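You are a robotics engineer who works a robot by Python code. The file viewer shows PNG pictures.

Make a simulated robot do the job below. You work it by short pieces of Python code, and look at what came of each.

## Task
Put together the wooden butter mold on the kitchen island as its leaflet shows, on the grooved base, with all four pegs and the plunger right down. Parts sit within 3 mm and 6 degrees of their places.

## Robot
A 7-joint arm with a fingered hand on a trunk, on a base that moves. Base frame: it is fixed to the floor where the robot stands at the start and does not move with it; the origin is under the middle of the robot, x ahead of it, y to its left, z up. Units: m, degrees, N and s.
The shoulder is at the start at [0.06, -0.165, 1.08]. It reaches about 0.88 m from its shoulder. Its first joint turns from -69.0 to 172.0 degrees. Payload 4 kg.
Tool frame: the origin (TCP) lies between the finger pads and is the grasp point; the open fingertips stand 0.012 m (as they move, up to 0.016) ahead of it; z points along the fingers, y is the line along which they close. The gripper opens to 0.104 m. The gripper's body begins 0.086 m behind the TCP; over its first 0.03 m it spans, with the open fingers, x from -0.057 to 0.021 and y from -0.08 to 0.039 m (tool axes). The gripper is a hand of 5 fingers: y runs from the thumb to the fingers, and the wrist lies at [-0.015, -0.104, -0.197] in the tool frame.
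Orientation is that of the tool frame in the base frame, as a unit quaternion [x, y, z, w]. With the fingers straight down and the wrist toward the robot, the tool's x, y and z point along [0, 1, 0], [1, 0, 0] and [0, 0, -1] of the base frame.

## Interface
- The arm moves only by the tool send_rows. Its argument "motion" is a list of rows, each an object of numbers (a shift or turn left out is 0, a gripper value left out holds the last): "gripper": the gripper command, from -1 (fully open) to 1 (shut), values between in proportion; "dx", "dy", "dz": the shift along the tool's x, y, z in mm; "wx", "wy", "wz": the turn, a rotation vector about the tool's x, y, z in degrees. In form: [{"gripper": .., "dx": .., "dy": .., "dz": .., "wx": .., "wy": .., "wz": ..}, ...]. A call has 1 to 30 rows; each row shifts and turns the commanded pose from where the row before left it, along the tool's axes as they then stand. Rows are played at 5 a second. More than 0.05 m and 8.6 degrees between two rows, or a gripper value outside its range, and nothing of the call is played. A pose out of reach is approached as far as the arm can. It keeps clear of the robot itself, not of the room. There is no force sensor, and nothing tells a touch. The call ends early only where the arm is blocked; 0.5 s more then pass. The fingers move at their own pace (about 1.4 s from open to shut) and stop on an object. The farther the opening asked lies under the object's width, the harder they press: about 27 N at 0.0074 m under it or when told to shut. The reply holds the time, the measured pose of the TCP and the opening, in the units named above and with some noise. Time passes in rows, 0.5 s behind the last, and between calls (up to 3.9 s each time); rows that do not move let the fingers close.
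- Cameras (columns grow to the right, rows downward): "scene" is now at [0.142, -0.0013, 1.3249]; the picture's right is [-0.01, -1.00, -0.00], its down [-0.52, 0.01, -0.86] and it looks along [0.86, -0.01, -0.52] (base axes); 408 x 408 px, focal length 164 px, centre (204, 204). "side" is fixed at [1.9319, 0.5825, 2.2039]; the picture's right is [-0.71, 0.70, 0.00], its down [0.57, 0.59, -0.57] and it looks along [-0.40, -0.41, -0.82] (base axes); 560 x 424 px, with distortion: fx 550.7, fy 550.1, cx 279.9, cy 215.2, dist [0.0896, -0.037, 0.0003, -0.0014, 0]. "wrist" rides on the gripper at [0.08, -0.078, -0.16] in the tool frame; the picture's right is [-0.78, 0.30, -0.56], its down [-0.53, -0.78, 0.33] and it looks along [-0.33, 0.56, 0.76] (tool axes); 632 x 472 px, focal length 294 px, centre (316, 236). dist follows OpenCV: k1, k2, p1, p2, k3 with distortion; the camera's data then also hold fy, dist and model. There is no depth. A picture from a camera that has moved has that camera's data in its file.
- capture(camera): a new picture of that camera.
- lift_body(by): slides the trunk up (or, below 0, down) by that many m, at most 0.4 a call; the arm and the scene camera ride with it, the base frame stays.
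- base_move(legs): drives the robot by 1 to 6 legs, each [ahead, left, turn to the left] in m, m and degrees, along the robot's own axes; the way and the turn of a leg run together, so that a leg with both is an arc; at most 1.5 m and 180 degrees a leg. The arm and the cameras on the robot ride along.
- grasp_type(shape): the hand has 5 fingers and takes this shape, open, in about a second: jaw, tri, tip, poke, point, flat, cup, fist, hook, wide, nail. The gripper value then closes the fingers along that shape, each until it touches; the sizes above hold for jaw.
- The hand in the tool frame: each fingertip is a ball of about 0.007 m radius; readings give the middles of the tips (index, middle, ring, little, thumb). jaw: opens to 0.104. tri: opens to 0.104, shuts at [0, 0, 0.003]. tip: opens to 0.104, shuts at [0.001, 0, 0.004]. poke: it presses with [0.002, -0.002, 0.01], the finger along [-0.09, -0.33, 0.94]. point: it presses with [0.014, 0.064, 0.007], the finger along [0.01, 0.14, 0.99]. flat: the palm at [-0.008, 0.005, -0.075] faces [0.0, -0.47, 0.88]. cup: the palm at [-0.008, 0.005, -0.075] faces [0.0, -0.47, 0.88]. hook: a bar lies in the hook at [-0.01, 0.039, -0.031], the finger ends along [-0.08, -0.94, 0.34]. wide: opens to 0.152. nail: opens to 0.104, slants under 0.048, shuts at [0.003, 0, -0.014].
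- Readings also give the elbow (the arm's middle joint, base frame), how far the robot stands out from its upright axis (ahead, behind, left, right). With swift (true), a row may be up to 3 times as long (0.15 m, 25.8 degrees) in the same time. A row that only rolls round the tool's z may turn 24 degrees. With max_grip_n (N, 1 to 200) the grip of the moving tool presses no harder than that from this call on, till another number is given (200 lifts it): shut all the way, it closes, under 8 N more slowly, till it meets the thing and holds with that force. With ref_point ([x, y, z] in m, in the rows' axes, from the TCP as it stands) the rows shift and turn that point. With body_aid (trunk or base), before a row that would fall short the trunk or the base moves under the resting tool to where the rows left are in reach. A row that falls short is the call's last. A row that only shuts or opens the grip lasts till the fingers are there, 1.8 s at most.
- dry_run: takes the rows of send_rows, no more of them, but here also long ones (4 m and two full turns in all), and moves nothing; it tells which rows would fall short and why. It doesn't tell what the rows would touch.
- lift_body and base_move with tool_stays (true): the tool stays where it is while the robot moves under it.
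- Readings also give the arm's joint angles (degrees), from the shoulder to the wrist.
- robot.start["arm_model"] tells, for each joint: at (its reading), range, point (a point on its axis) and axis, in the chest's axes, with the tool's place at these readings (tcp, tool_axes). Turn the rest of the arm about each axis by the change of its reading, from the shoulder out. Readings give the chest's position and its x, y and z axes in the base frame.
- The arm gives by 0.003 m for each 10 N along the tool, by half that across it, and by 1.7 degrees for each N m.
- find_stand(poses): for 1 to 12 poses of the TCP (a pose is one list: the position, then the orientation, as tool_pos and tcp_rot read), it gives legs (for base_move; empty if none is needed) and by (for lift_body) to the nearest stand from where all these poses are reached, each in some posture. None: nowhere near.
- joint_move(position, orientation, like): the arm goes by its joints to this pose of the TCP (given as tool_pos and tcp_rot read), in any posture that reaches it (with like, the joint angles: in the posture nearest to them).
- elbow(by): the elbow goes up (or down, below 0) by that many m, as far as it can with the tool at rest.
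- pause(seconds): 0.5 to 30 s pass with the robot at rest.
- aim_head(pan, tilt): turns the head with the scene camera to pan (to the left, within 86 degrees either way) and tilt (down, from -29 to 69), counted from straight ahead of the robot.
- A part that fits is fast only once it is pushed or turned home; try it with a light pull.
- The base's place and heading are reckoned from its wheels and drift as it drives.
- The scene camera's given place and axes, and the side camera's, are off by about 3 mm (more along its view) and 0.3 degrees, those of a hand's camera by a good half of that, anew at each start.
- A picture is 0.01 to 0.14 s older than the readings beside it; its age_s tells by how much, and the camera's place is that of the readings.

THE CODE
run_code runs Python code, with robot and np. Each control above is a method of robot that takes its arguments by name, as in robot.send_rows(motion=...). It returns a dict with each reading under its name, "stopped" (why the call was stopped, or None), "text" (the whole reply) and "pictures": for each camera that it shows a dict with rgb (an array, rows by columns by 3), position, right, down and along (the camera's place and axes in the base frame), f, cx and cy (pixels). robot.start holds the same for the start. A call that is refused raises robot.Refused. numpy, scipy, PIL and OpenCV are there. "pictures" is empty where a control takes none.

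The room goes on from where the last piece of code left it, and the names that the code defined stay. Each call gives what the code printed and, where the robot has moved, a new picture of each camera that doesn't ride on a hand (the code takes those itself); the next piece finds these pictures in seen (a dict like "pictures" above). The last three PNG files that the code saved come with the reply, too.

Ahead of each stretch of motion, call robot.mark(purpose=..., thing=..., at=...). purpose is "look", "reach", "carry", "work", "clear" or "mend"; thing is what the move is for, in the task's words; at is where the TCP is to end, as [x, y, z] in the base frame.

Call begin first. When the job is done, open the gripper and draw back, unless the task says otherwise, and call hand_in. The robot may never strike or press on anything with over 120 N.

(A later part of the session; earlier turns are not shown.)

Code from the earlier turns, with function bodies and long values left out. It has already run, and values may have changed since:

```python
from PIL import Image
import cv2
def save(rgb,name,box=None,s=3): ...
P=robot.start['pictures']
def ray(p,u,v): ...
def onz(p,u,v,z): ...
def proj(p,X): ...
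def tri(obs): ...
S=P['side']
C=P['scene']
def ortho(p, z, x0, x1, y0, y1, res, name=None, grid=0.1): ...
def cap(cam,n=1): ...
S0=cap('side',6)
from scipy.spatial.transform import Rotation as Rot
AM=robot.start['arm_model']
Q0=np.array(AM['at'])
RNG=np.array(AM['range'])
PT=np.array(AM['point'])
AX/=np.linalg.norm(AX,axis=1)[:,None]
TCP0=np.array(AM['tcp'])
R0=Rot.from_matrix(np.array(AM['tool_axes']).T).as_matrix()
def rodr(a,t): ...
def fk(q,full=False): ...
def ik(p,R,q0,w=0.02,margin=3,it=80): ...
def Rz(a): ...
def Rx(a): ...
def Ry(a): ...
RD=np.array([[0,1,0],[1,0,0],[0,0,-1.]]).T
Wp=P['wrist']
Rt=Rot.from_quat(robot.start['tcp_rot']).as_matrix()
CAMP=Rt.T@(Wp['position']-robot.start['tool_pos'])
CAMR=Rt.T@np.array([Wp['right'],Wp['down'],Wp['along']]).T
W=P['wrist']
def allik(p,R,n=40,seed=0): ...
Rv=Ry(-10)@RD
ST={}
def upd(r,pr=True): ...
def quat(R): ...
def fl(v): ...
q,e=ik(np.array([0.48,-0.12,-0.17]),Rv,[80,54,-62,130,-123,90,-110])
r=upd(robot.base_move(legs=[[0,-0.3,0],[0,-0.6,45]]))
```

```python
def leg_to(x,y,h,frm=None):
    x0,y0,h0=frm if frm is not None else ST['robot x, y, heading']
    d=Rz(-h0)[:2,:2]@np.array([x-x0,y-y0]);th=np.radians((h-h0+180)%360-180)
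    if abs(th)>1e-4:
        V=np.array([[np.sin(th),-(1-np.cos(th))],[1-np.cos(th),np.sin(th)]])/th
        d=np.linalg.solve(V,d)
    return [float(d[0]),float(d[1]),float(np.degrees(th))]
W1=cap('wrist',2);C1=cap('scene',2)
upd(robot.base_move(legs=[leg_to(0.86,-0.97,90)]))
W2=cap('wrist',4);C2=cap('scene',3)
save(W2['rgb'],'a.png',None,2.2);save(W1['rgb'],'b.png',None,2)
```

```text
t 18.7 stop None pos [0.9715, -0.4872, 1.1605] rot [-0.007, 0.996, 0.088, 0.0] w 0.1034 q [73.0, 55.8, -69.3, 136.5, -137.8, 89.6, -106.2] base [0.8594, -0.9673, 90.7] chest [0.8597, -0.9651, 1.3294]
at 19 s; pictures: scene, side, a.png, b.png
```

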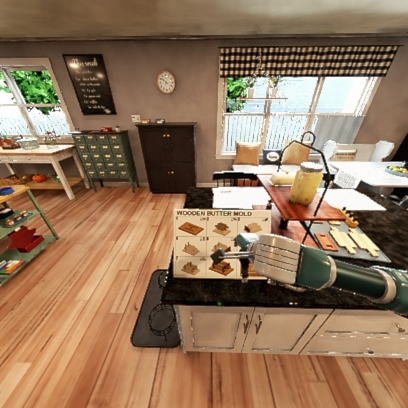

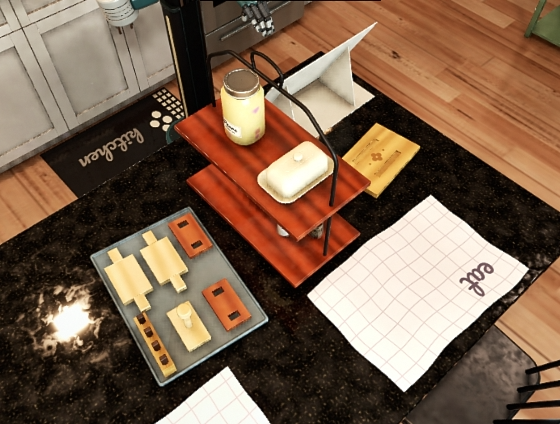

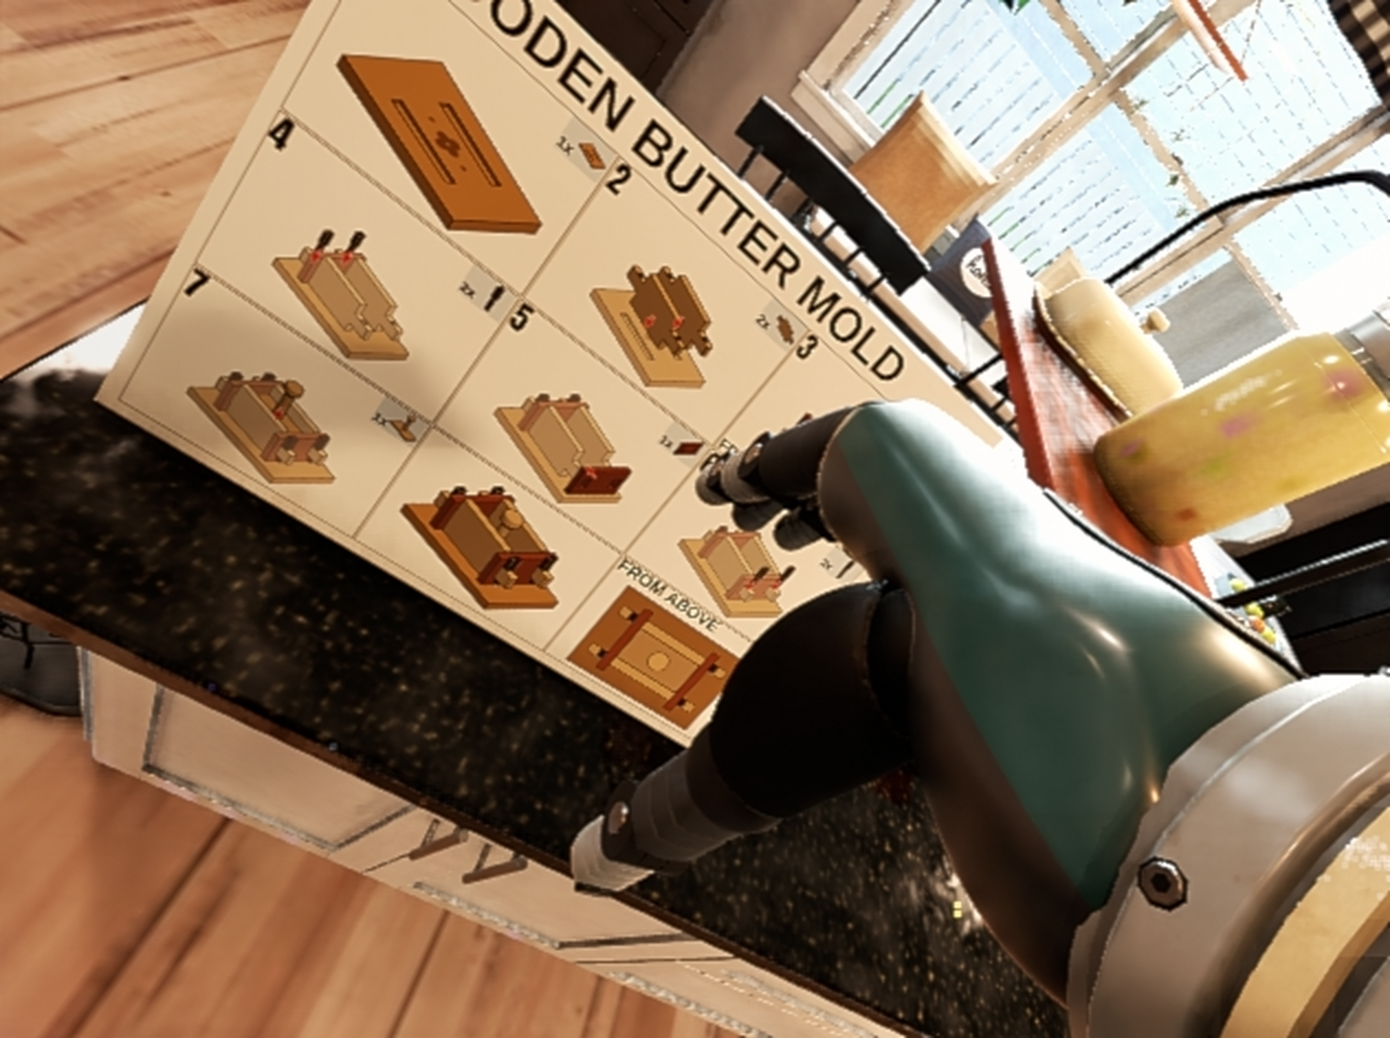

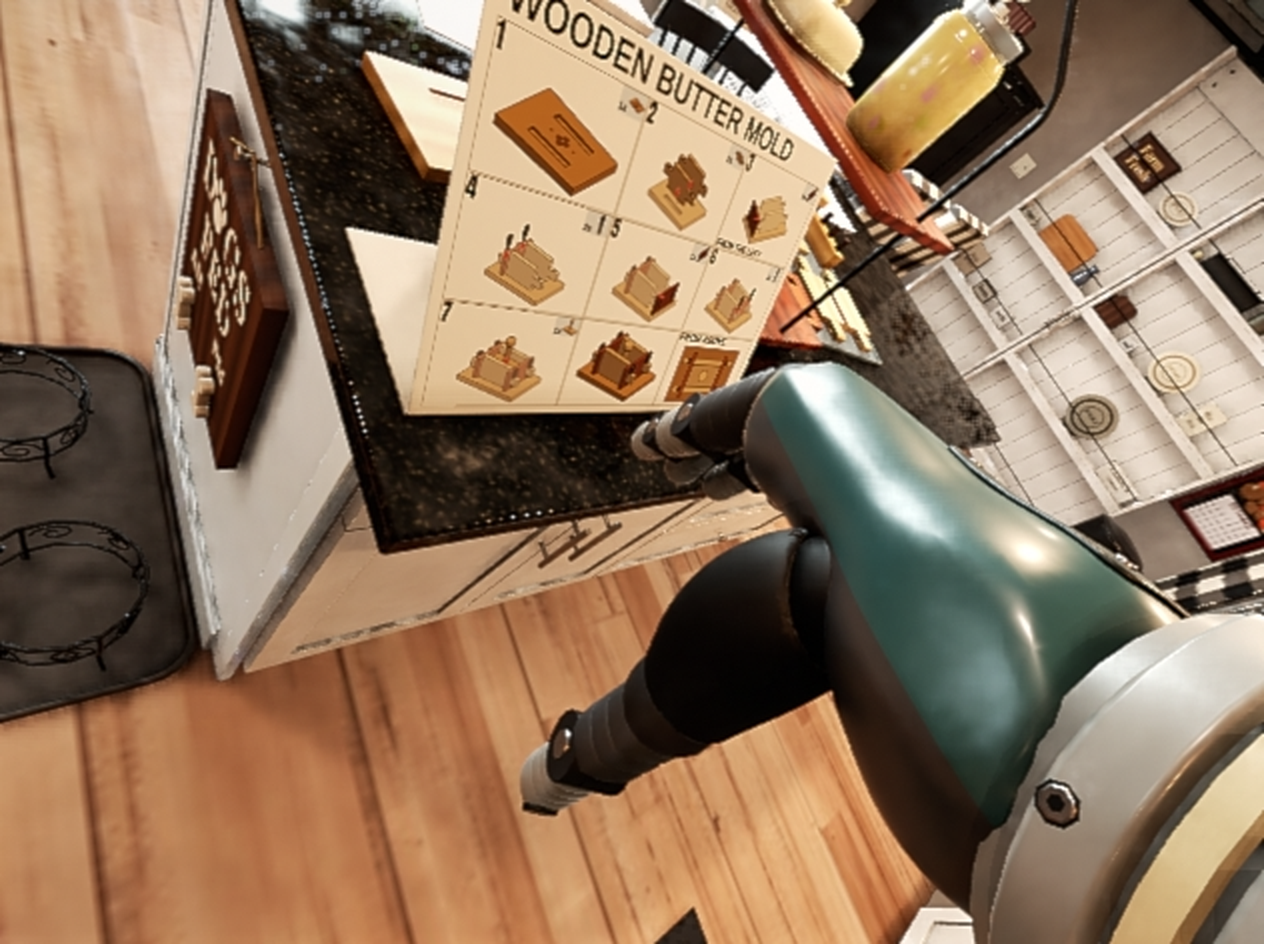

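```python
# homography from grid crossings
def rect(p,src,dst,size):
    H=cv2.getPerspectiveTransform(np.float32(src),np.float32(dst))
    return cv2.warpPerspective(p['rgb'].astype(np.uint8),H,size,flags=cv2.INTER_LANCZOS4)
cw,ch=700,500
src=np.array([[283,110],[610,165],[545,650],[120,398]])/2.2-0.5
dst=[[0,ch],[cw,0],[2*cw,3*ch],[0,3*ch]]
A=rect(W2,src,dst,(3*cw,3*ch))
Image.fromarray(A[:ch*2,:cw*2]).save('a.png')
Image.fromarray(A[ch*2-20:,:]).save('b.png')
src=np.array([[471,170],[649,97],[660,408],[421,403]])/2-0.5
B=rect(W1,src,dst,(3*cw,3*ch))
Image.fromarray(B[:ch*2,cw:]).save('c.png')
```

```text
at 19 s; pictures: a.png, c.png
```

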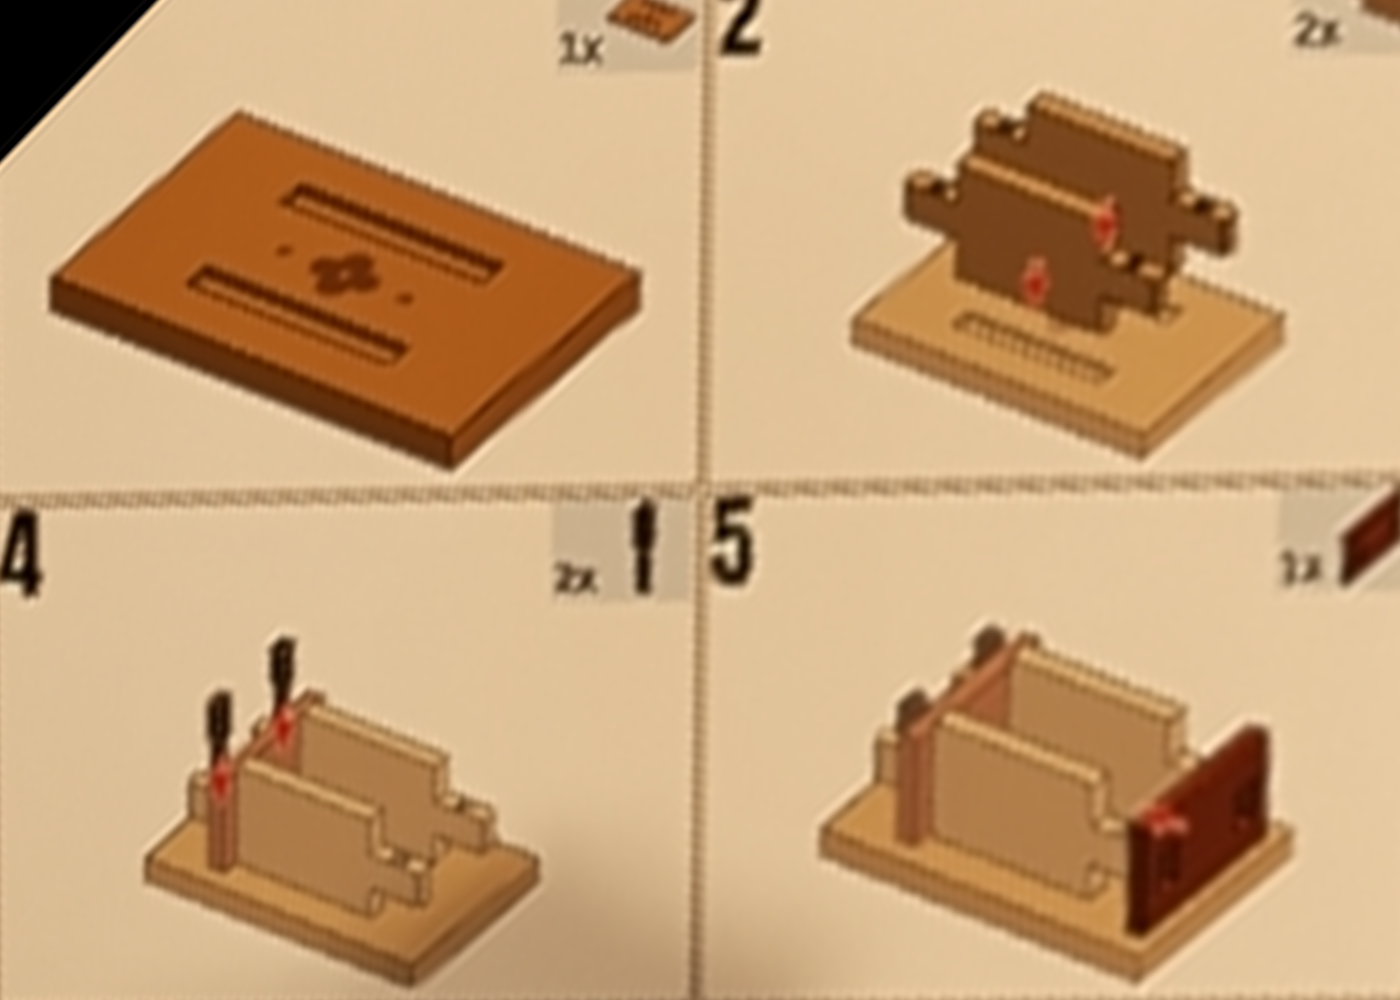

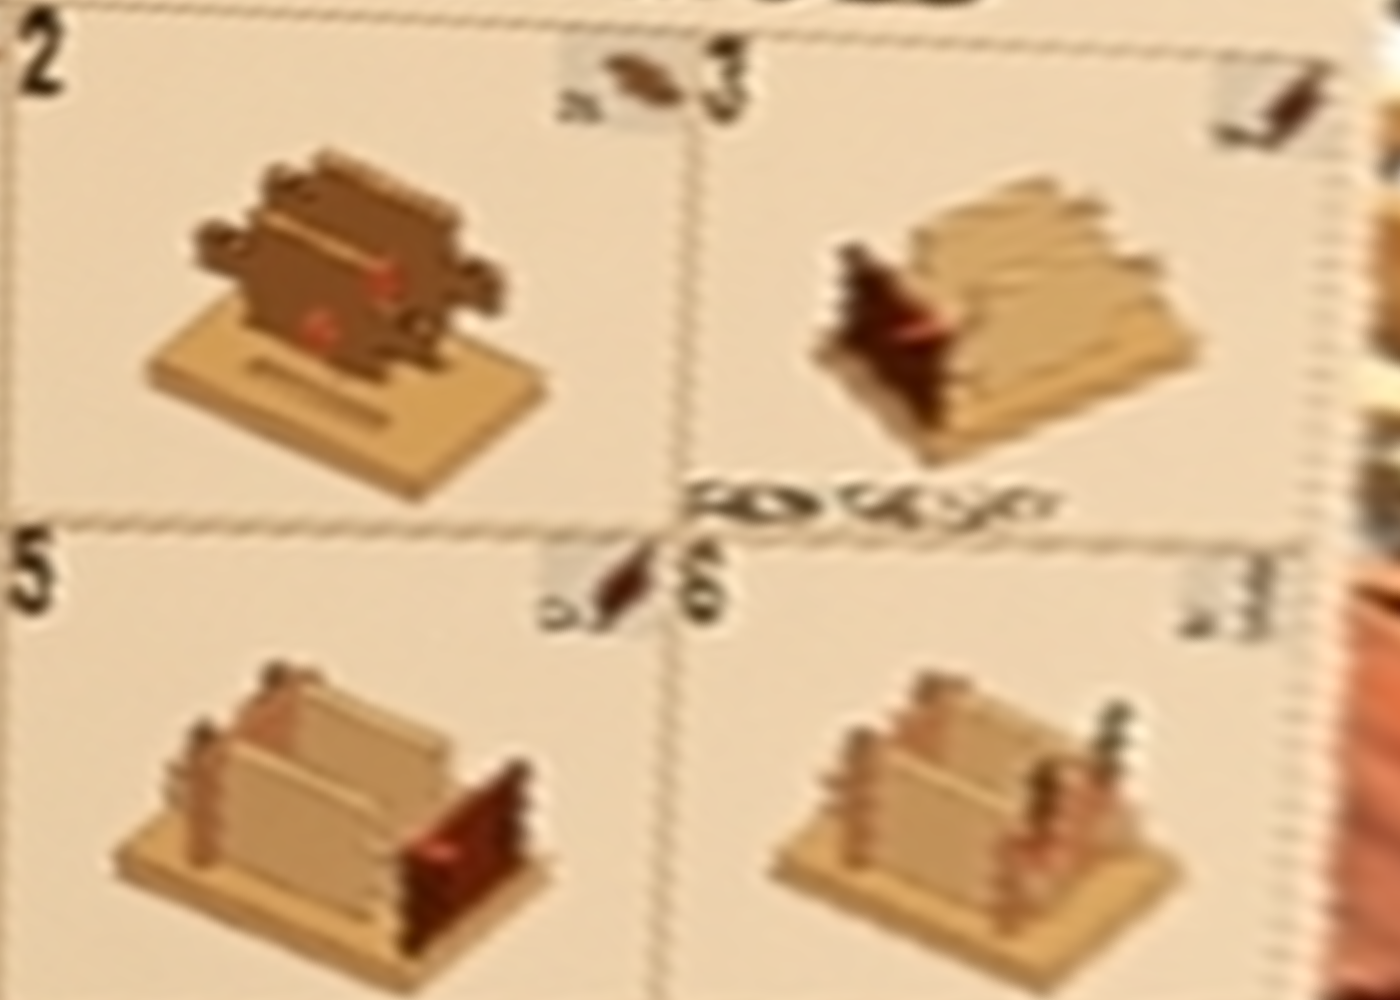

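```python
Image.fromarray(A[ch*2-20:,:cw*2]).save('a.png')
Image.fromarray(A[ch-20:,cw*2-50:]).save('b.png')
save(C2['rgb'],'c.png',(150,120,408,380),5)
```

```text
at 19 s; pictures: a.png, b.png, c.png
```

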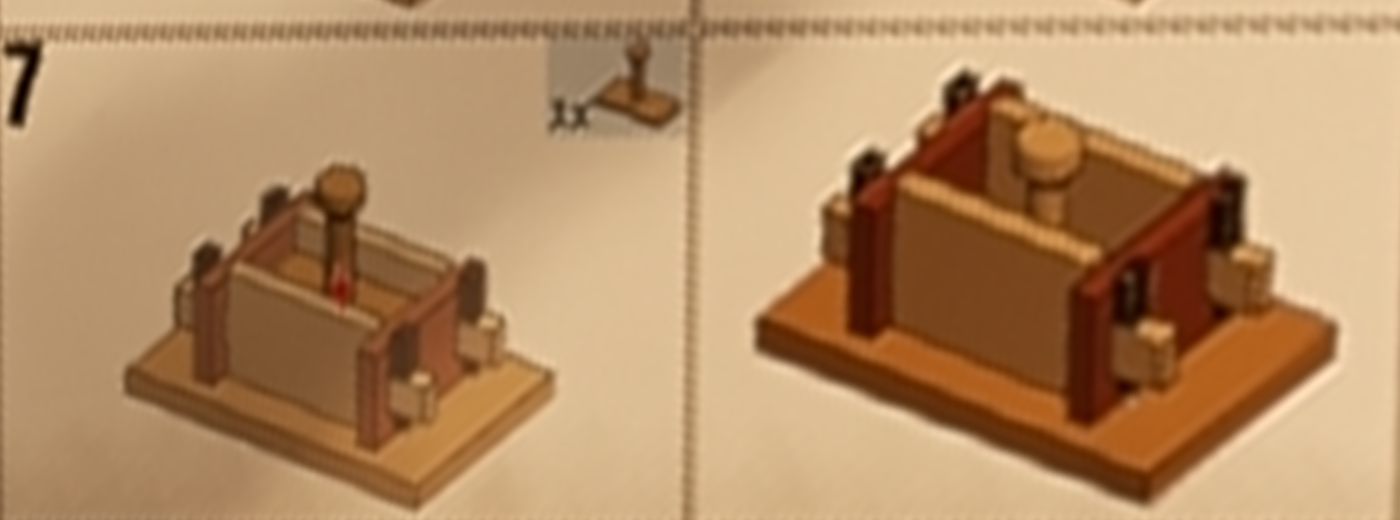

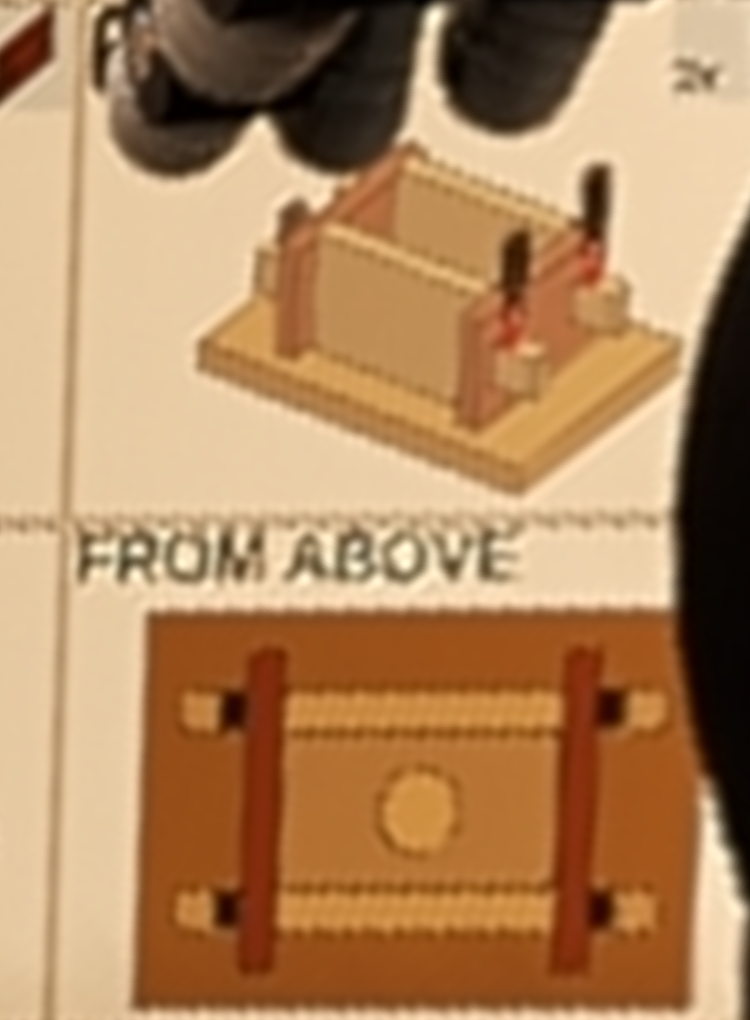

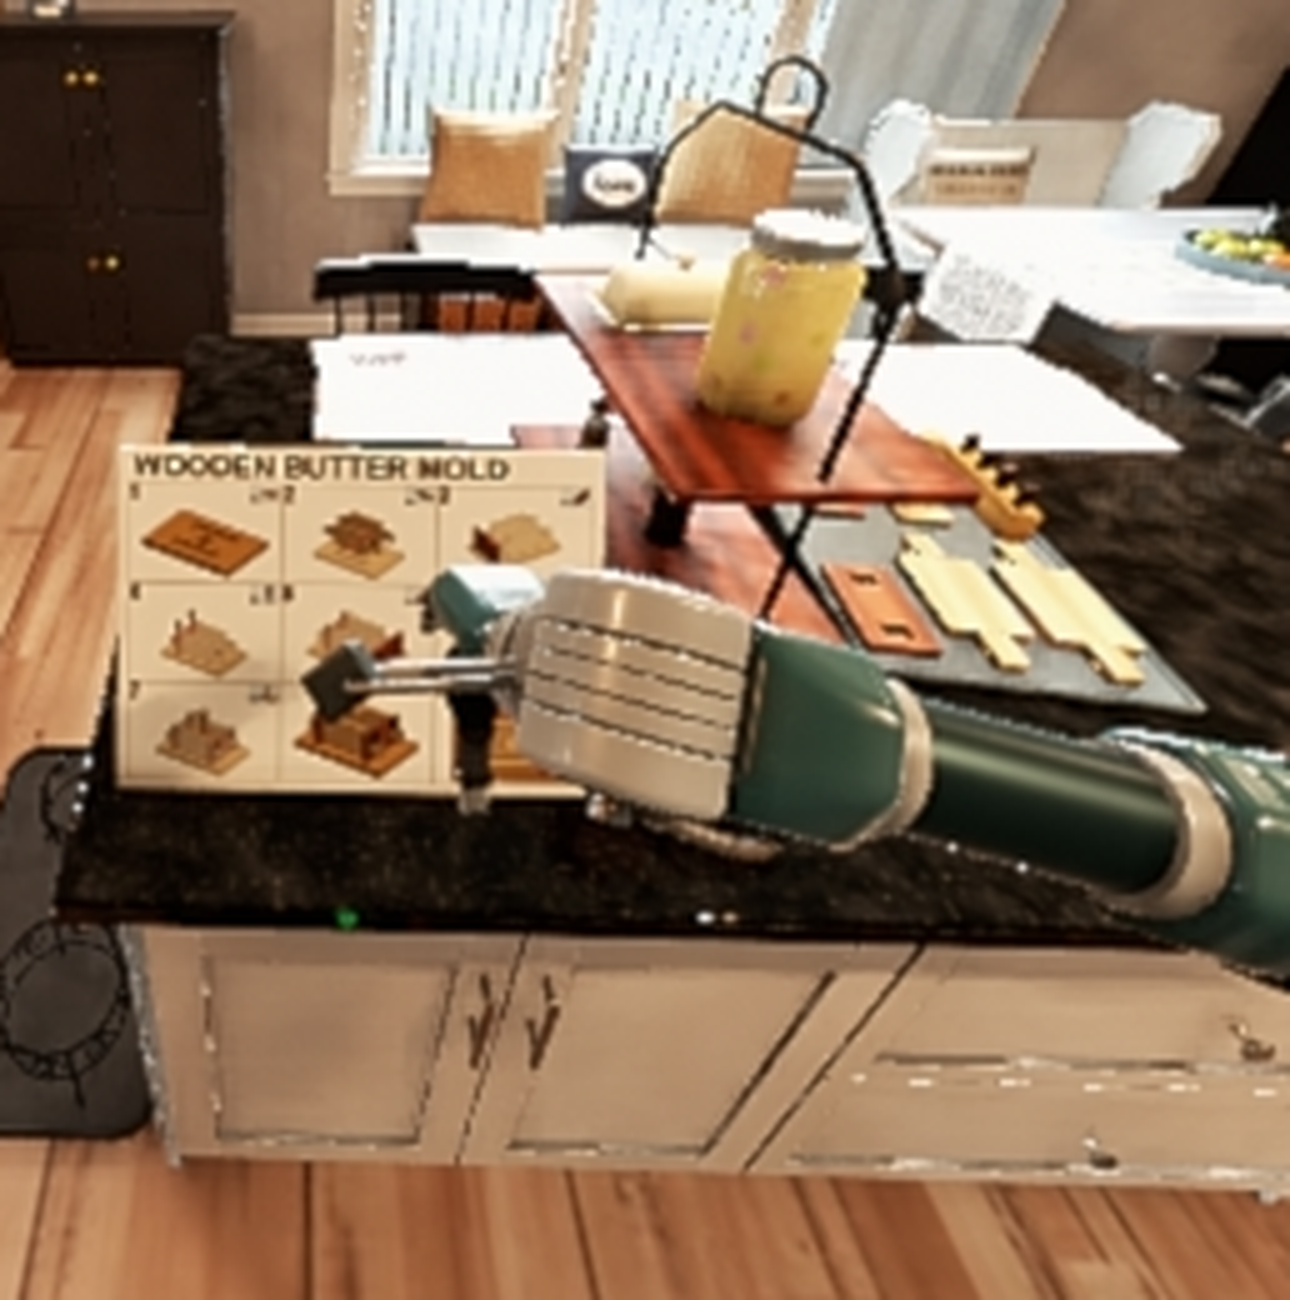

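```python
def c2(u,v): return (C2,150+u/5,120+v/5)
def s25(u,v): return (S0,u/2.5,v/2.5)
print('upper shelf +x -y',tri([c2(980,495),s25(437,315)]))
print('upper shelf -x +y',tri([c2(533,276),s25(926,456)]))
print('upper shelf -x -y',onz(*c2(672,495),1.215))
print('handle top',tri([c2(795,60),s25(672,140)]))
print('arch -y foot',tri([c2(826,478),s25(535,265)]))
print('jar top',tri([c2(808,226),s25(603,203)]))
print('leaflet top',tri([c2(120,445),s25(941,56)]),tri([c2(606,450),s25(710,201)]))
print('leaflet bottom',onz(*c2(115,788),0.922))
print('cabinet bottom',onz(*c2(180,1165),0),onz(*c2(1280,1200),0), onz(*c2(700,1172),0.03))
print('counter edge',onz(*c2(57,905),0.92),onz(*c2(1100,930),0.92))
print('counter edge side',[onz(*s25(*a),0.92) for a in [(806,129),(440,345),(195,496),(0,610)]])
print('tray corner',tri([c2(1205,710),s25(226,641)]))
print('handles',tri([c2(487,1020),(W2,432/2.2,835/2.2)]), tri([c2(120,905),(W1,381/2,548/2)]))
print('cab top',tri([c2(527,935),(W1,590/2,523/2)]))
save(C2['rgb'],'a.png',(140,280,408,408),5)
```

```text
upper shelf +x -y (array([ 1.4272, -0.305 ,  1.1865]), [array([1.6, 0.3]), array([1.9, 0.2])])
upper shelf -x +y (array([1.205 , 0.1578, 1.1862]), [array([1.3, 0.8]), array([ 3.7, -1.8])])
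upper shelf -x -y [ 1.1554 -0.3404  1.215 ]
handle top (array([ 1.3112, -0.0762,  1.4737]), [array([1.2, 0.4]), array([ 2.2, -0.8])])
arch -y foot (array([ 1.3124, -0.288 ,  1.191 ]), [array([1.2, 0.3]), array([ 1.6, -0.1])])
jar top (array([ 1.3158, -0.1613,  1.3572]), [array([1.7, 0.4]), array([ 2.8, -0.5])])
leaflet top (array([ 0.7332, -0.2267,  1.1827]), [array([0.9, 0.8]), array([ 1.3, -1.3])]) (array([ 1.1342, -0.2358,  1.1943]), [array([-3.3, -1.6]), array([-5.3,  1.6])])
leaflet bottom [ 0.7225 -0.3748  0.922 ]
cabinet bottom [ 0.724  -0.3588  0.    ] [ 2.3121 -0.4034  0.    ] [ 1.4794 -0.3782  0.03  ]
counter edge [ 0.6929 -0.4744  0.92  ] [ 1.4889 -0.4962  0.92  ]
counter edge side [array([ 0.6963, -0.4618,  0.92  ]), array([ 1.3283, -0.499 ,  0.92  ]), array([ 1.6755, -0.5073,  0.92  ]), array([ 1.9063, -0.5185,  0.92  ])]
tray corner (array([ 1.7574, -0.3053,  0.9314]), [array([1.6, 0.3]), array([2. , 0.4])])
handles (array([ 1.0668, -0.4369,  0.6328]), [array([-1.8,  0.4]), array([4.7, 1.1])]) (array([ 0.7219, -0.4354,  0.8231]), [array([-1.1,  3. ]), array([ 1.3, -6.9])])
cab top (array([ 1.1213, -0.3923,  0.6481]), [array([-0.9,  6.1]), array([ 1.7, -9. ])])
at 19 s; pictures: a.png
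```

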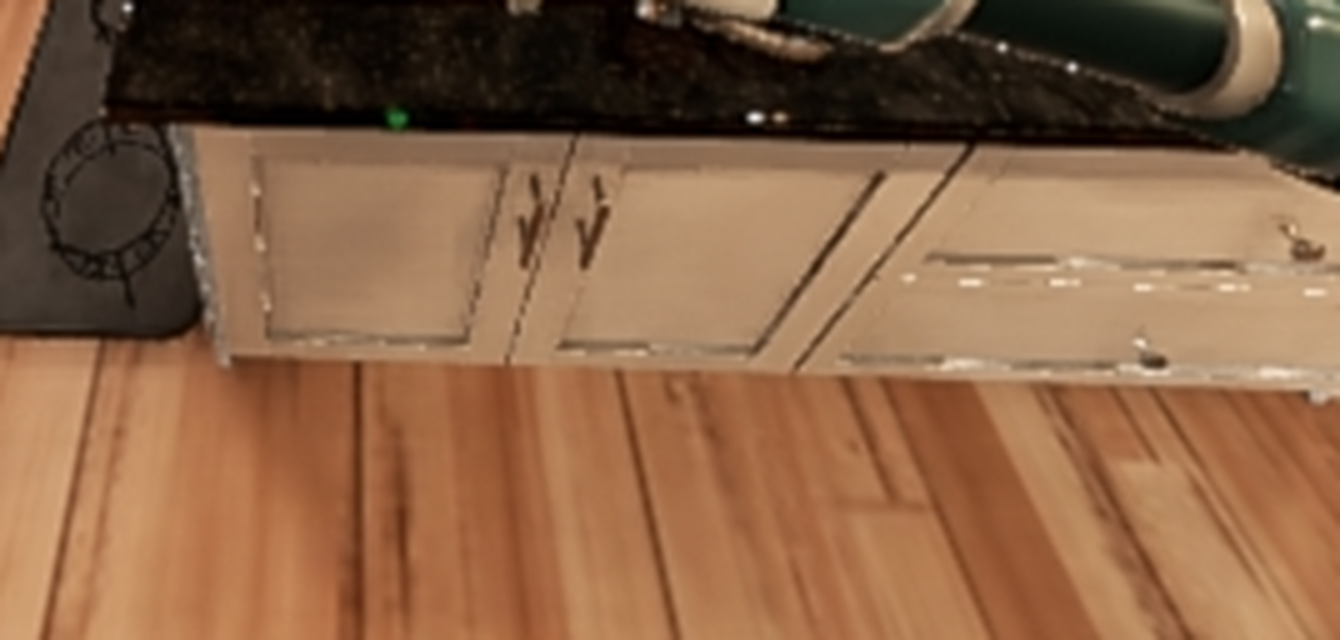

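```python
def boxd(P_,lo,hi):
    d=np.maximum(np.maximum(np.array(lo)-P_,P_-np.array(hi)),0);return np.linalg.norm(d,axis=-1)
def segd(P_,a,b):
    a=np.array(a);b=np.array(b);t=np.clip((P_-a)@(b-a)/((b-a)@(b-a)),0,1);return np.linalg.norm(P_-a-t[:,None]*(b-a),axis=-1)
def edge_y(x): return -0.465-0.044*(x-0.7)
def obst(P_):
    d={}
    Q=P_.copy();Q[:,1]=P_[:,1]-edge_y(P_[:,0])
    d['counter']=boxd(Q,[0.70,0,0.885],[3,1.0,0.92])
    d['cab']=boxd(Q,[0.73,0.04,0],[3,0.8,0.9])
    Q=P_.copy();Q[:,0]=0
    dx=np.maximum(np.maximum(0.728-P_[:,0],P_[:,0]-1.115),0)
    d['leaf']=np.hypot(segd(Q,[0,-0.375,0.92],[0,-0.227,1.185]),dx)
    dx=np.maximum(np.maximum(0.81-P_[:,0],P_[:,0]-1.04),0)
    d['leafsup']=np.hypot(segd(Q,[0,-0.19,0.92],[0,-0.26,1.12]),dx)
    d['low']=boxd(P_,[1.20,-0.31,0.9],[1.455,0.165,0.96])
    d['up']=boxd(P_,[1.185,-0.31,1.165],[1.445,0.165,1.19])
    d['arch']=np.minimum(boxd(P_,[1.30,-0.295,0.92],[1.325,0.15,1.41]),boxd(P_,[1.30,-0.13,1.3],[1.325,-0.02,1.48]))
    d['jar']=boxd(P_,[1.25,-0.23,1.19],[1.38,0.12,1.36])
    return d
HANDS=np.array([[0.08,-0.078,-0.16,0.028],[0.045,-0.08,-0.17,0.015],[-0.015,-0.02,-0.09,0.04],[-0.015,-0.05,-0.125,0.042],[-0.015,-0.075,-0.16,0.045]])
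def spheres(q,b,zc):
    p,R,pts,_=fk(q,True);Rb=Rz(b[2]);o=np.array([b[0],b[1],zc])
    L=[];sh,el,wr=pts[1],pts[3],pts[5]
    for t in np.linspace(0,1,7): L.append(np.r_[sh+(el-sh)*t,0.06])
    for t in np.linspace(0,1,10)[1:]: L.append(np.r_[el+(wr-el)*t,0.05])
    for h in HANDS: L.append(np.r_[p+R@h[:3],h[3]])
    L=np.array(L);L[:,:3]=L[:,:3]@Rb.T+o
    return L
def clear(q,b,zc):
    L=spheres(q,b,zc);d=obst(L[:,:3]);k=min(d,key=lambda k:(d[k]-L[:,3]).min())
    return (d[k]-L[:,3]).min(),k,int((d[k]-L[:,3]).argmin())
def selfclear(q):
    L=spheres(q,[0,0,0],0)[5:]
    d=np.minimum(boxd(L[:,:3],[-0.1,-0.11,-1.3],[0.11,0.11,0.1]),boxd(L[:,:3],[-0.05,-0.1,0.1],[0.16,0.1,0.33]))
    return (d-L[:,3]).min()
def tochest(p,R,b,zc):
    Rb=Rz(b[2]);return Rb.T@(np.array(p)-[b[0],b[1],zc]),Rb.T@R
def swivel(p,R,q0,n=60,step=6):
    q,e=ik(p,R,q0)
    if e>5e-4: return []
    out=[q]
    for sg in (1,-1):
        qq=q.copy();prev=None
        for i in range(n):
            pp,RR,pts,axs=fk(qq,True);J=np.vstack([np.cross(axs,pp-pts).T,axs.T]);nv=np.linalg.svd(J)[2][-1]
            if prev is None: nv=nv*sg
            elif nv@prev<0: nv=-nv
            prev=nv;qn=qq+nv*step
            if (qn<RNG[:,0]+3).any() or (qn>RNG[:,1]-3).any():break
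            qq,e=ik(p,R,qn,it=6)
            if e>5e-4:break
            out.append(qq)
    return out
def jm(q): return np.minimum(q-RNG[:,0],RNG[:,1]-q).min()
SEEDS=[[80,54,-62,100,-123,90,-110],[140,50,-120,90,-110,60,-90],[40,40,0,90,-90,50,-90],[120,60,-60,80,0,80,0],[100,60,-60,80,100,80,100],[100,60,-60,80,-40,80,-40],[40,40,0,90,60,50,90]]
def best(p,R,b,zc,seeds=SEEDS,cl=0.05,allr=False):
    pc,Rc=tochest(p,R,b,zc);res=[]
    if np.linalg.norm(pc+Rc@[-0.015,-0.104,-0.197]-PT[1])>0.655: return None
    for s in seeds:
        q,e=ik(pc,Rc,s,it=40)
        if e>5e-4 or any(np.abs(q-r[1]).max()<10 for r in res):continue
        for q in swivel(pc,Rc,q,n=30,step=10):
            c=clear(q,b,zc);sc=min(c[0]/cl,jm(q)/20,selfclear(q)/0.03,q[3]/35)
            res.append((sc,q,c))
    if not res:return None
    return res if allr else max(res,key=lambda r:r[0])
def show(n,r):
    print(n,None if r is None else (round(r[0],2),np.round(r[1]).astype(int).tolist(),round(r[2][0],3),r[2][1:]))
def Rdown(a): return Rz(a)@RD   # tool y along heading a
import time;t0=time.time()
for b in [(0.95,-0.70,180),(1.15,-0.71,180),(0.8,-0.70,180),(0.8,-0.69,90),(0.6,-0.68,90),(0.45,-0.64,90),(0.8,-0.76,135)]:
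    print(b)
    for n,p,R in [('sideN',[0.956,-0.039,0.995],Rdown(96.6)),('sideF',[0.948,0.039,0.995],Rdown(96.6)),('endF',[1.06,0.012,0.995],Rdown(6.6)),('endN',[0.845,-0.012,0.995],Rdown(6.6)),('endF-',[1.06,0.012,0.995],Rdown(186.6)),('endN-',[0.845,-0.012,0.995],Rdown(186.6))]:
        show('  '+n,best(p,R,b,1.39))
print(time.time()-t0)
```

```text
(0.95, -0.7, 180)
  sideN (np.float64(0.73), [150, 70, 93, 101, 141, 40, 45], np.float64(0.036), ('leaf', 15))
  sideF (np.float64(1.82), [133, 73, 105, 84, 128, 34, 67], np.float64(0.097), ('leaf', 13))
  endF (np.float64(2.03), [-24, 103, -87, 71, -33, 32, -67], np.float64(0.124), ('up', 18))
  endN (np.float64(2.09), [-5, 101, -59, 73, -76, 66, -32], np.float64(0.112), ('leaf', 12))
  endF- None
  endN- (np.float64(1.75), [8, 100, -106, 62, -126, -60, -137], np.float64(0.12), ('leaf', 16))
(1.15, -0.71, 180)
  sideN (np.float64(0.73), [5, 109, -75, 98, -149, 30, -41], np.float64(0.036), ('leaf', 15))
  sideF (np.float64(1.85), [27, 103, -87, 79, -127, 25, -73], np.float64(0.096), ('leaf', 13))
  endF (np.float64(1.82), [5, 97, -67, 64, -77, 68, -39], np.float64(0.113), ('jar', 6))
  endN (np.float64(0.91), [75, 65, -126, 32, -75, 87, -41], np.float64(0.066), ('leaf', 10))
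  endF- (np.float64(-0.54), [14, 94, -119, 47, -123, -69, -132], np.float64(-0.027), ('up', 15))
  endN- (np.float64(1.14), [-42, 75, 22, 52, -48, 50, 105], np.float64(0.057), ('jar', 6))
(0.8, -0.7, 180)
  sideN None
  sideF (np.float64(0.18), [75, 132, -143, 70, -160, -5, -68], np.float64(0.077), ('leaf', 12))
  endF (np.float64(0.58), [93, 135, -131, 58, -111, 64, -68], np.float64(0.07), ('leaf', 10))
  endN (np.float64(2.02), [0, 107, -90, 79, -63, 42, -43], np.float64(0.116), ('leaf', 12))
  endF- None
  endN- (np.float64(1.25), [-39, 86, -98, 48, -96, -87, -147], np.float64(0.104), ('leaf', 9))
(0.8, -0.69, 90)
  sideN (np.float64(0.4), [96, 31, -138, 81, 52, -25, 81], np.float64(0.02), ('leaf', 13))
  sideF (np.float64(0.93), [87, 23, -128, 56, -98, 24, -135], np.float64(0.048), ('leaf', 11))
  endF (np.float64(0.86), [80, 12, -124, 30, -101, 75, -68], np.float64(0.045), ('leaf', 10))
  endN None
  endF- None
  endN- None
(0.6, -0.68, 90)
  sideN (np.float64(0.51), [93, -1, 135, 70, 118, 46, 78], np.float64(0.025), ('leaf', 13))
  sideF (np.float64(0.93), [83, 3, 125, 43, 110, 43, 105], np.float64(0.046), ('leaf', 10))
  endF None
  endN (np.float64(1.06), [84, 18, -123, 50, -105, 78, -56], np.float64(0.053), ('leaf', 10))
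  endF- None
  endN- None
(0.45, -0.64, 90)
  sideN (np.float64(0.48), [88, 20, 134, 54, 108, 53, 80], np.float64(0.024), ('leaf', 13))
  sideF None
  endF None
  endN (np.float64(1.12), [86, 38, -125, 60, -111, 70, -61], np.float64(0.058), ('leaf', 11))
  endF- None
  endN- None
(0.8, -0.76, 135)
  sideN (np.float64(0.58), [100, 30, 135, 85, 129, 41, 70], np.float64(0.029), ('leaf', 14))
  sideF (np.float64(1.09), [84, 28, 124, 63, 123, 43, 101], np.float64(0.055), ('leaf', 11))
  endF (np.float64(1.25), [78, 69, -122, 45, -100, 69, -65], np.float64(0.064), ('leaf', 10))
  endN (np.float64(1.26), [83, 52, -122, 52, -99, 82, -46], np.float64(0.065), ('leaf', 10))
  endF- None
  endN- (np.float64(0.75), [75, 59, -130, 26, -3, 70, 70], np.float64(0.06), ('leaf', 9))
5.87443733215332
at 19 s; pictures: none, as the robot has not moved
```

```python
def show(n,r):
    print(n,None if r is None else (float(round(r[0],2)),np.round(r[1]).astype(int).tolist(),float(round(r[2][0],3)),r[2][1:]))
def Raxes(y,z):
    y=np.array(y,float);z=np.array(z,float);return np.array([np.cross(y,z),y,z]).T
Ri=Rz(-2.5)@Raxes([0,0,1],[0,1,0]);Rii=Rz(-2.5)@Raxes([0,0,-1],[0,1,0])
SEEDS=[[80,54,-62,100,-123,90,-110],[10,100,-80,80,-100,40,-60],[40,40,0,90,-90,50,-90],[0,60,0,90,0,50,0],[0,60,0,90,90,50,90],[0,60,0,90,-90,50,90],[0,60,0,90,90,50,-90]]
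for b,zc,xr in [((1.75,-0.73,180),1.3,1.4),((1.85,-0.73,180),1.3,1.45),((1.8,-0.9,180),1.3,1.55),((1.8,-1.0,180),1.3,1.6),((1.8,-0.9,150),1.3,1.6),((1.75,-0.9,120),1.3,1.6)]:
    print(b,zc,xr);ye=edge_y(xr)
    for n,p,R in [('S1',[1.635,-0.165,0.94],Rdown(170)),('S1+',[1.635,-0.165,0.94],Rdown(-10)),('S2',[1.73,-0.18,0.94],Rdown(170)),('E2',[1.6,0.05,0.94],Rdown(170)),('peg',[1.8,0.065,0.98],Rdown(-10)),('lay',[xr,ye+0.01,0.93],Rdown(87.5)),('i',[xr,ye-0.02,0.928],Ri),('ii',[xr,ye-0.02,0.928],Rii)]:
        show('  '+n,best(p,R,b,zc,SEEDS))
```

```text
(1.75, -0.73, 180) 1.3 1.4
  S1 (1.38, [-38, 18, 79, 105, -109, 83, 134], 0.069, ('counter', 6))
  S1+ (0.78, [86, 111, -117, 98, -94, 97, -2], 0.039, ('up', 15))
  S2 (1.21, [-40, 11, 91, 104, 76, -91, -59], 0.067, ('counter', 6))
  E2 (1.16, [3, 95, -96, 41, -132, -58, -108], 0.07, ('counter', 18))
  peg (0.92, [-16, 95, -80, 32, -32, 73, -67], 0.11, ('counter', 18))
  lay (0.85, [91, 49, -128, 127, -116, 97, -3], 0.044, ('up', 7))
  i (-2.0, [-2, -20, 3, 66, 36, 111, -73], 0.07, ('counter', 18))
  ii (-2.0, [-4, -20, -9, 104, -75, -103, -96], 0.074, ('counter', 18))
(1.85, -0.73, 180) 1.3 1.45
  S1 (1.4, [-38, 28, 65, 105, 67, -74, -32], 0.07, ('counter', 18))
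  S1+ (0.78, [65, 94, -97, 87, -85, 96, 1], 0.039, ('up', 15))
  S2 (1.32, [-38, 16, 78, 109, 70, -83, -45], 0.066, ('counter', 6))
  E2 (1.05, [-42, 75, 28, 37, -48, 54, 111], 0.07, ('counter', 18))
  peg (0.74, [-24, 86, -12, 26, -90, 92, -55], 0.11, ('counter', 18))
  lay (0.92, [90, 46, -124, 118, -114, 97, -10], 0.061, ('counter', 18))
  i (-2.0, [7, -20, 7, 56, 35, 112, -72], 0.07, ('counter', 18))
  ii (-2.0, [5, -20, -6, 95, -74, -103, -96], 0.074, ('counter', 18))
(1.8, -0.9, 180) 1.3 1.55
  S1 (1.4, [2, 103, -91, 61, -129, -48, -117], 0.07, ('counter', 18))
  S1+ (0.78, [14, 83, -40, 41, -97, 98, -36], 0.039, ('up', 15))
  S2 (1.4, [-35, 41, 87, 63, -108, 86, 112], 0.07, ('counter', 18))
  E2 None
  peg None
  lay (0.41, [-53, 76, 16, 136, -149, 99, -42], 0.06, ('counter', 18))
  i (0.39, [-20, 3, -1, 86, -120, -107, 108], 0.07, ('counter', 18))
  ii (0.56, [-21, 7, -1, 124, 132, 104, 83], 0.074, ('counter', 18))
(1.8, -1.0, 180) 1.3 1.6
  S1 None
  S1+ None
  S2 None
  E2 None
  peg None
  lay (0.74, [71, -6, 116, 129, -31, -54, -48], 0.061, ('counter', 18))
  i (0.85, [-26, 7, 12, 87, -115, -98, 118], 0.07, ('counter', 18))
  ii (0.89, [-30, 9, 18, 126, 144, 90, 78], 0.074, ('counter', 18))
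(1.8, -0.9, 150) 1.3 1.6
  S1 (1.4, [20, 65, -13, 61, -87, 59, 130], 0.07, ('counter', 18))
  S1+ None
  S2 (1.4, [70, 89, -101, 68, -37, 40, 109], 0.07, ('counter', 18))
  E2 None
  peg None
  lay (0.63, [90, 56, -129, 131, -138, 93, -30], 0.061, ('counter', 18))
  i (-0.4, [-10, 11, -34, 81, 60, 108, -75], 0.07, ('counter', 18))
  ii (0.17, [-4, 18, -39, 119, 137, 112, 88], 0.074, ('counter', 18))
(1.75, -0.9, 120) 1.3 1.6
  S1 (1.17, [60, 33, -45, 41, 85, -65, -59], 0.07, ('counter', 18))
  S1+ None
  S2 (1.4, [45, 38, -18, 54, 72, -77, -61], 0.07, ('counter', 18))
  E2 None
  peg None
  lay (1.04, [87, 29, -122, 123, -138, 91, -41], 0.061, ('counter', 18))
  i (0.0, [8, 14, -73, 77, 71, 112, -76], 0.07, ('counter', 18))
  ii (0.32, [77, 2, -133, 114, -142, 109, 161], 0.074, ('counter', 18))
at 19 s; pictures: none, as the robot has not moved
```

```python
def near(p,R,b,zc,qref,wts=np.array([1,1,1,1,.7,.7,.5]),seeds=None,minsc=0.8):
    res=best(p,R,b,zc,[list(qref)]+(seeds or SEEDS),allr=True)
    if not res: return None
    out=[]
    for sc,q,c in res:
        for v in (0,1):
            qq=q.copy()
            if v:
                qq[4]=(qq[4]+360)%360-180;qq[5]*=-1;qq[6]=(qq[6]+360)%360-180
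            s=min(c[0]/0.05,jm(qq)/20,selfclear(qq)/0.03,qq[3]/35)
            if s>0: out.append((s,qq,c))
    if not out: return None
    return min(out,key=lambda r:np.linalg.norm((r[1]-qref)*wts)+400*max(0,minsc-r[0]))
qB=np.array([15,105,-80,90,-135,30,-55.])
xr=1.45;ye=edge_y(xr)
for zc in (1.33,):
  for b in [(1.55,-1.15,180),(1.45,-1.2,180),(1.35,-1.15,180),(1.5,-1.2,150),(1.35,-1.15,150),(1.3,-1.15,120),(1.15,-1.1,120)]:
    print(b,zc)
    for n,p,R in [('lay+',[xr,ye+0.01,0.93],Rdown(87.5)),('lay-',[xr,ye+0.01,0.93],Rdown(267.5)),('i',[xr,ye-0.02,0.928],Ri),('ii',[xr,ye-0.02,0.928],Rii)]:
        show('  '+n,near(p,R,b,zc,qB))
```

```text
(1.55, -1.15, 180) 1.33
  lay+ (0.79, [64, 119, -120, 103, -148, 41, -58], 0.061, ('counter', 18))
  lay- (0.64, [3, 89, -78, 38, -10, 89, 11], 0.032, ('up', 15))
  i (0.83, [-32, 24, 14, 66, -94, -98, 141], 0.07, ('counter', 18))
  ii (0.8, [-50, 25, 34, 111, -13, -68, -89], 0.074, ('counter', 18))
(1.45, -1.2, 180) 1.33
  lay+ (0.9, [71, 127, -129, 91, -145, 26, -72], 0.061, ('counter', 18))
  lay- None
  i (0.8, [-38, 26, 19, 56, -90, -95, 156], 0.07, ('counter', 18))
  ii (0.9, [-48, 11, 54, 104, -5, -49, -112], 0.074, ('counter', 18))
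(1.35, -1.15, 180) 1.33
  lay+ (1.21, [134, 78, 95, 96, -43, -47, -118], 0.061, ('counter', 18))
  lay- (0.64, [-42, 80, -80, 26, 25, 96, -17], 0.032, ('up', 15))
  i (0.85, [-47, 19, 22, 58, 88, 98, -15], 0.07, ('counter', 18))
  ii (0.61, [-54, -4, 61, 107, 1, -36, -122], 0.074, ('counter', 18))
(1.5, -1.2, 150) 1.33
  lay+ (1.2, [29, 89, -64, 93, -140, 49, -83], 0.061, ('counter', 18))
  lay- None
  i (0.85, [-3, 39, -28, 57, -87, -98, 142], 0.07, ('counter', 18))
  ii (1.47, [-12, 16, 26, 102, -19, -59, -130], 0.074, ('counter', 18))
(1.35, -1.15, 150) 1.33
  lay+ (0.82, [91, 115, -127, 103, -148, 41, -93], 0.061, ('counter', 18))
  lay- (0.64, [31, 79, -60, 42, -63, 99, 17], 0.032, ('up', 15))
  i (0.86, [-29, 37, -7, 66, -95, -98, 152], 0.07, ('counter', 18))
  ii (0.82, [-50, 32, 27, 113, -12, -51, -100], 0.074, ('counter', 18))
(1.3, -1.15, 120) 1.33
  lay+ (1.06, [40, 78, -67, 96, -143, 48, -106], 0.061, ('counter', 18))
  lay- None
  i (0.88, [8, 44, -56, 60, -90, -97, 152], 0.07, ('counter', 18))
  ii None
(1.15, -1.1, 120) 1.33
  lay+ (0.9, [20, 97, -65, 97, -146, 23, -96], 0.061, ('counter', 18))
  lay- (0.64, [69, 60, -104, 34, -67, 101, 3], 0.032, ('up', 15))
  i (1.32, [-18, 41, -16, 58, 68, 89, -10], 0.07, ('counter', 18))
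  ii (1.47, [13, 91, -79, 108, -29, -48, -38], 0.074, ('counter', 18))
at 19 s; pictures: none, as the robot has not moved
```

```python
qA=np.array([30,85,-70,90,-120,40,-80.])
for b,zc,xr in [((1.5,-0.86,100),1.27,2.05),((1.55,-0.88,110),1.25,2.1),((1.55,-0.88,90),1.25,2.15),((1.5,-0.85,120),1.27,2.05),((1.5,-1.1,120),1.3,1.8),((1.45,-1.05,120),1.3,1.8),((1.4,-1.05,135),1.3,1.8)]:
    print(b,zc,xr);ye=edge_y(xr)
    for n,p,R in [('S1-',[1.635,-0.165,0.94],Rdown(170)),('S1+',[1.635,-0.165,0.94],Rdown(-10)),('S2-',[1.73,-0.18,0.94],Rdown(170)),('lay+',[xr,ye+0.01,0.93],Rdown(87.5)),('lay-',[xr,ye+0.01,0.93],Rdown(267.5)),('ii',[xr,ye-0.02,0.928],Rii)]:
        show('  '+n,near(p,R,b,zc,qA))
```

```text
(1.5, -0.86, 100) 1.27 2.05
  S1- (1.27, [65, 37, -58, 45, -80, 74, 107], 0.07, ('counter', 18))
  S1+ (0.78, [84, 16, -109, 37, -104, 98, -47], 0.039, ('up', 15))
  S2- (1.17, [65, 44, -59, 41, -75, 78, 97], 0.07, ('counter', 18))
  lay+ (1.21, [25, 117, -88, 99, -137, -13, -120], 0.06, ('counter', 18))
  lay- (1.2, [-36, 103, -7, 74, -69, 89, -7], 0.06, ('counter', 18))
  ii (1.47, [19, 108, -109, 103, -87, -51, 5], 0.074, ('counter', 18))
(1.55, -0.88, 110) 1.25 2.1
  S1- (1.4, [63, 46, -56, 51, -79, 72, 114], 0.07, ('counter', 18))
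  S1+ (0.78, [88, 22, -117, 38, -95, 98, -45], 0.039, ('up', 15))
  S2- (1.4, [60, 55, -54, 50, -74, 76, 105], 0.07, ('counter', 18))
  lay+ (1.17, [33, 124, -102, 97, -135, -19, -119], 0.06, ('counter', 18))
  lay- (1.08, [32, 101, -71, 73, -73, 93, -9], 0.06, ('counter', 18))
  ii (1.08, [26, 112, -125, 102, -85, -59, 11], 0.074, ('counter', 18))
(1.55, -0.88, 90) 1.25 2.15
  S1- None
  S1+ None
  S2- None
  lay+ (0.87, [-12, 115, -50, 88, -147, -20, -103], 0.061, ('counter', 18))
  lay- (0.68, [96, 70, -127, 56, -79, 101, -15], 0.06, ('counter', 18))
  ii (1.47, [24, 107, -93, 96, -104, -33, 19], 0.074, ('counter', 18))
(1.5, -0.85, 120) 1.27 2.05
  S1- (1.4, [51, 71, -59, 65, -63, 63, 109], 0.07, ('counter', 18))
  S1+ (0.77, [86, 51, -109, 65, -104, 100, -35], 0.039, ('up', 15))
  S2- (1.4, [43, 78, -55, 60, -54, 68, 97], 0.07, ('counter', 18))
  lay+ (0.92, [44, 129, -126, 94, -124, -28, -131], 0.06, ('counter', 18))
  lay- (1.2, [27, 111, -93, 76, -56, 75, -18], 0.06, ('counter', 18))
  ii (0.87, [-49, 1, 85, 95, -86, 59, -63], 0.074, ('counter', 18))
(1.5, -1.1, 120) 1.3 1.8
  S1- None
  S1+ None
  S2- None
  lay+ (1.05, [29, 102, -73, 103, -143, 24, -99], 0.061, ('counter', 18))
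  lay- (0.85, [84, 66, -122, 48, -60, 98, 7], 0.06, ('counter', 18))
  ii (1.47, [22, 96, -88, 114, -28, -49, -39], 0.074, ('counter', 18))
(1.45, -1.05, 120) 1.3 1.8
  S1- None
  S1+ None
  S2- None
  lay+ (0.83, [51, 109, -97, 106, -147, 19, -100], 0.061, ('counter', 18))
  lay- (0.82, [74, 79, -105, 60, -70, 99, 9], 0.06, ('counter', 18))
  ii (1.46, [15, 100, -93, 115, -42, -53, -24], 0.074, ('counter', 18))
(1.4, -1.05, 135) 1.3 1.8
  S1- None
  S1+ None
  S2- None
  lay+ (1.05, [63, 126, -120, 96, -140, 3, -109], 0.061, ('counter', 18))
  lay- (1.2, [26, 95, -81, 52, -51, 89, -8], 0.06, ('counter', 18))
  ii (0.86, [-49, 5, 66, 105, -118, 34, -21], 0.074, ('counter', 18))
at 19 s; pictures: none, as the robot has not moved
```

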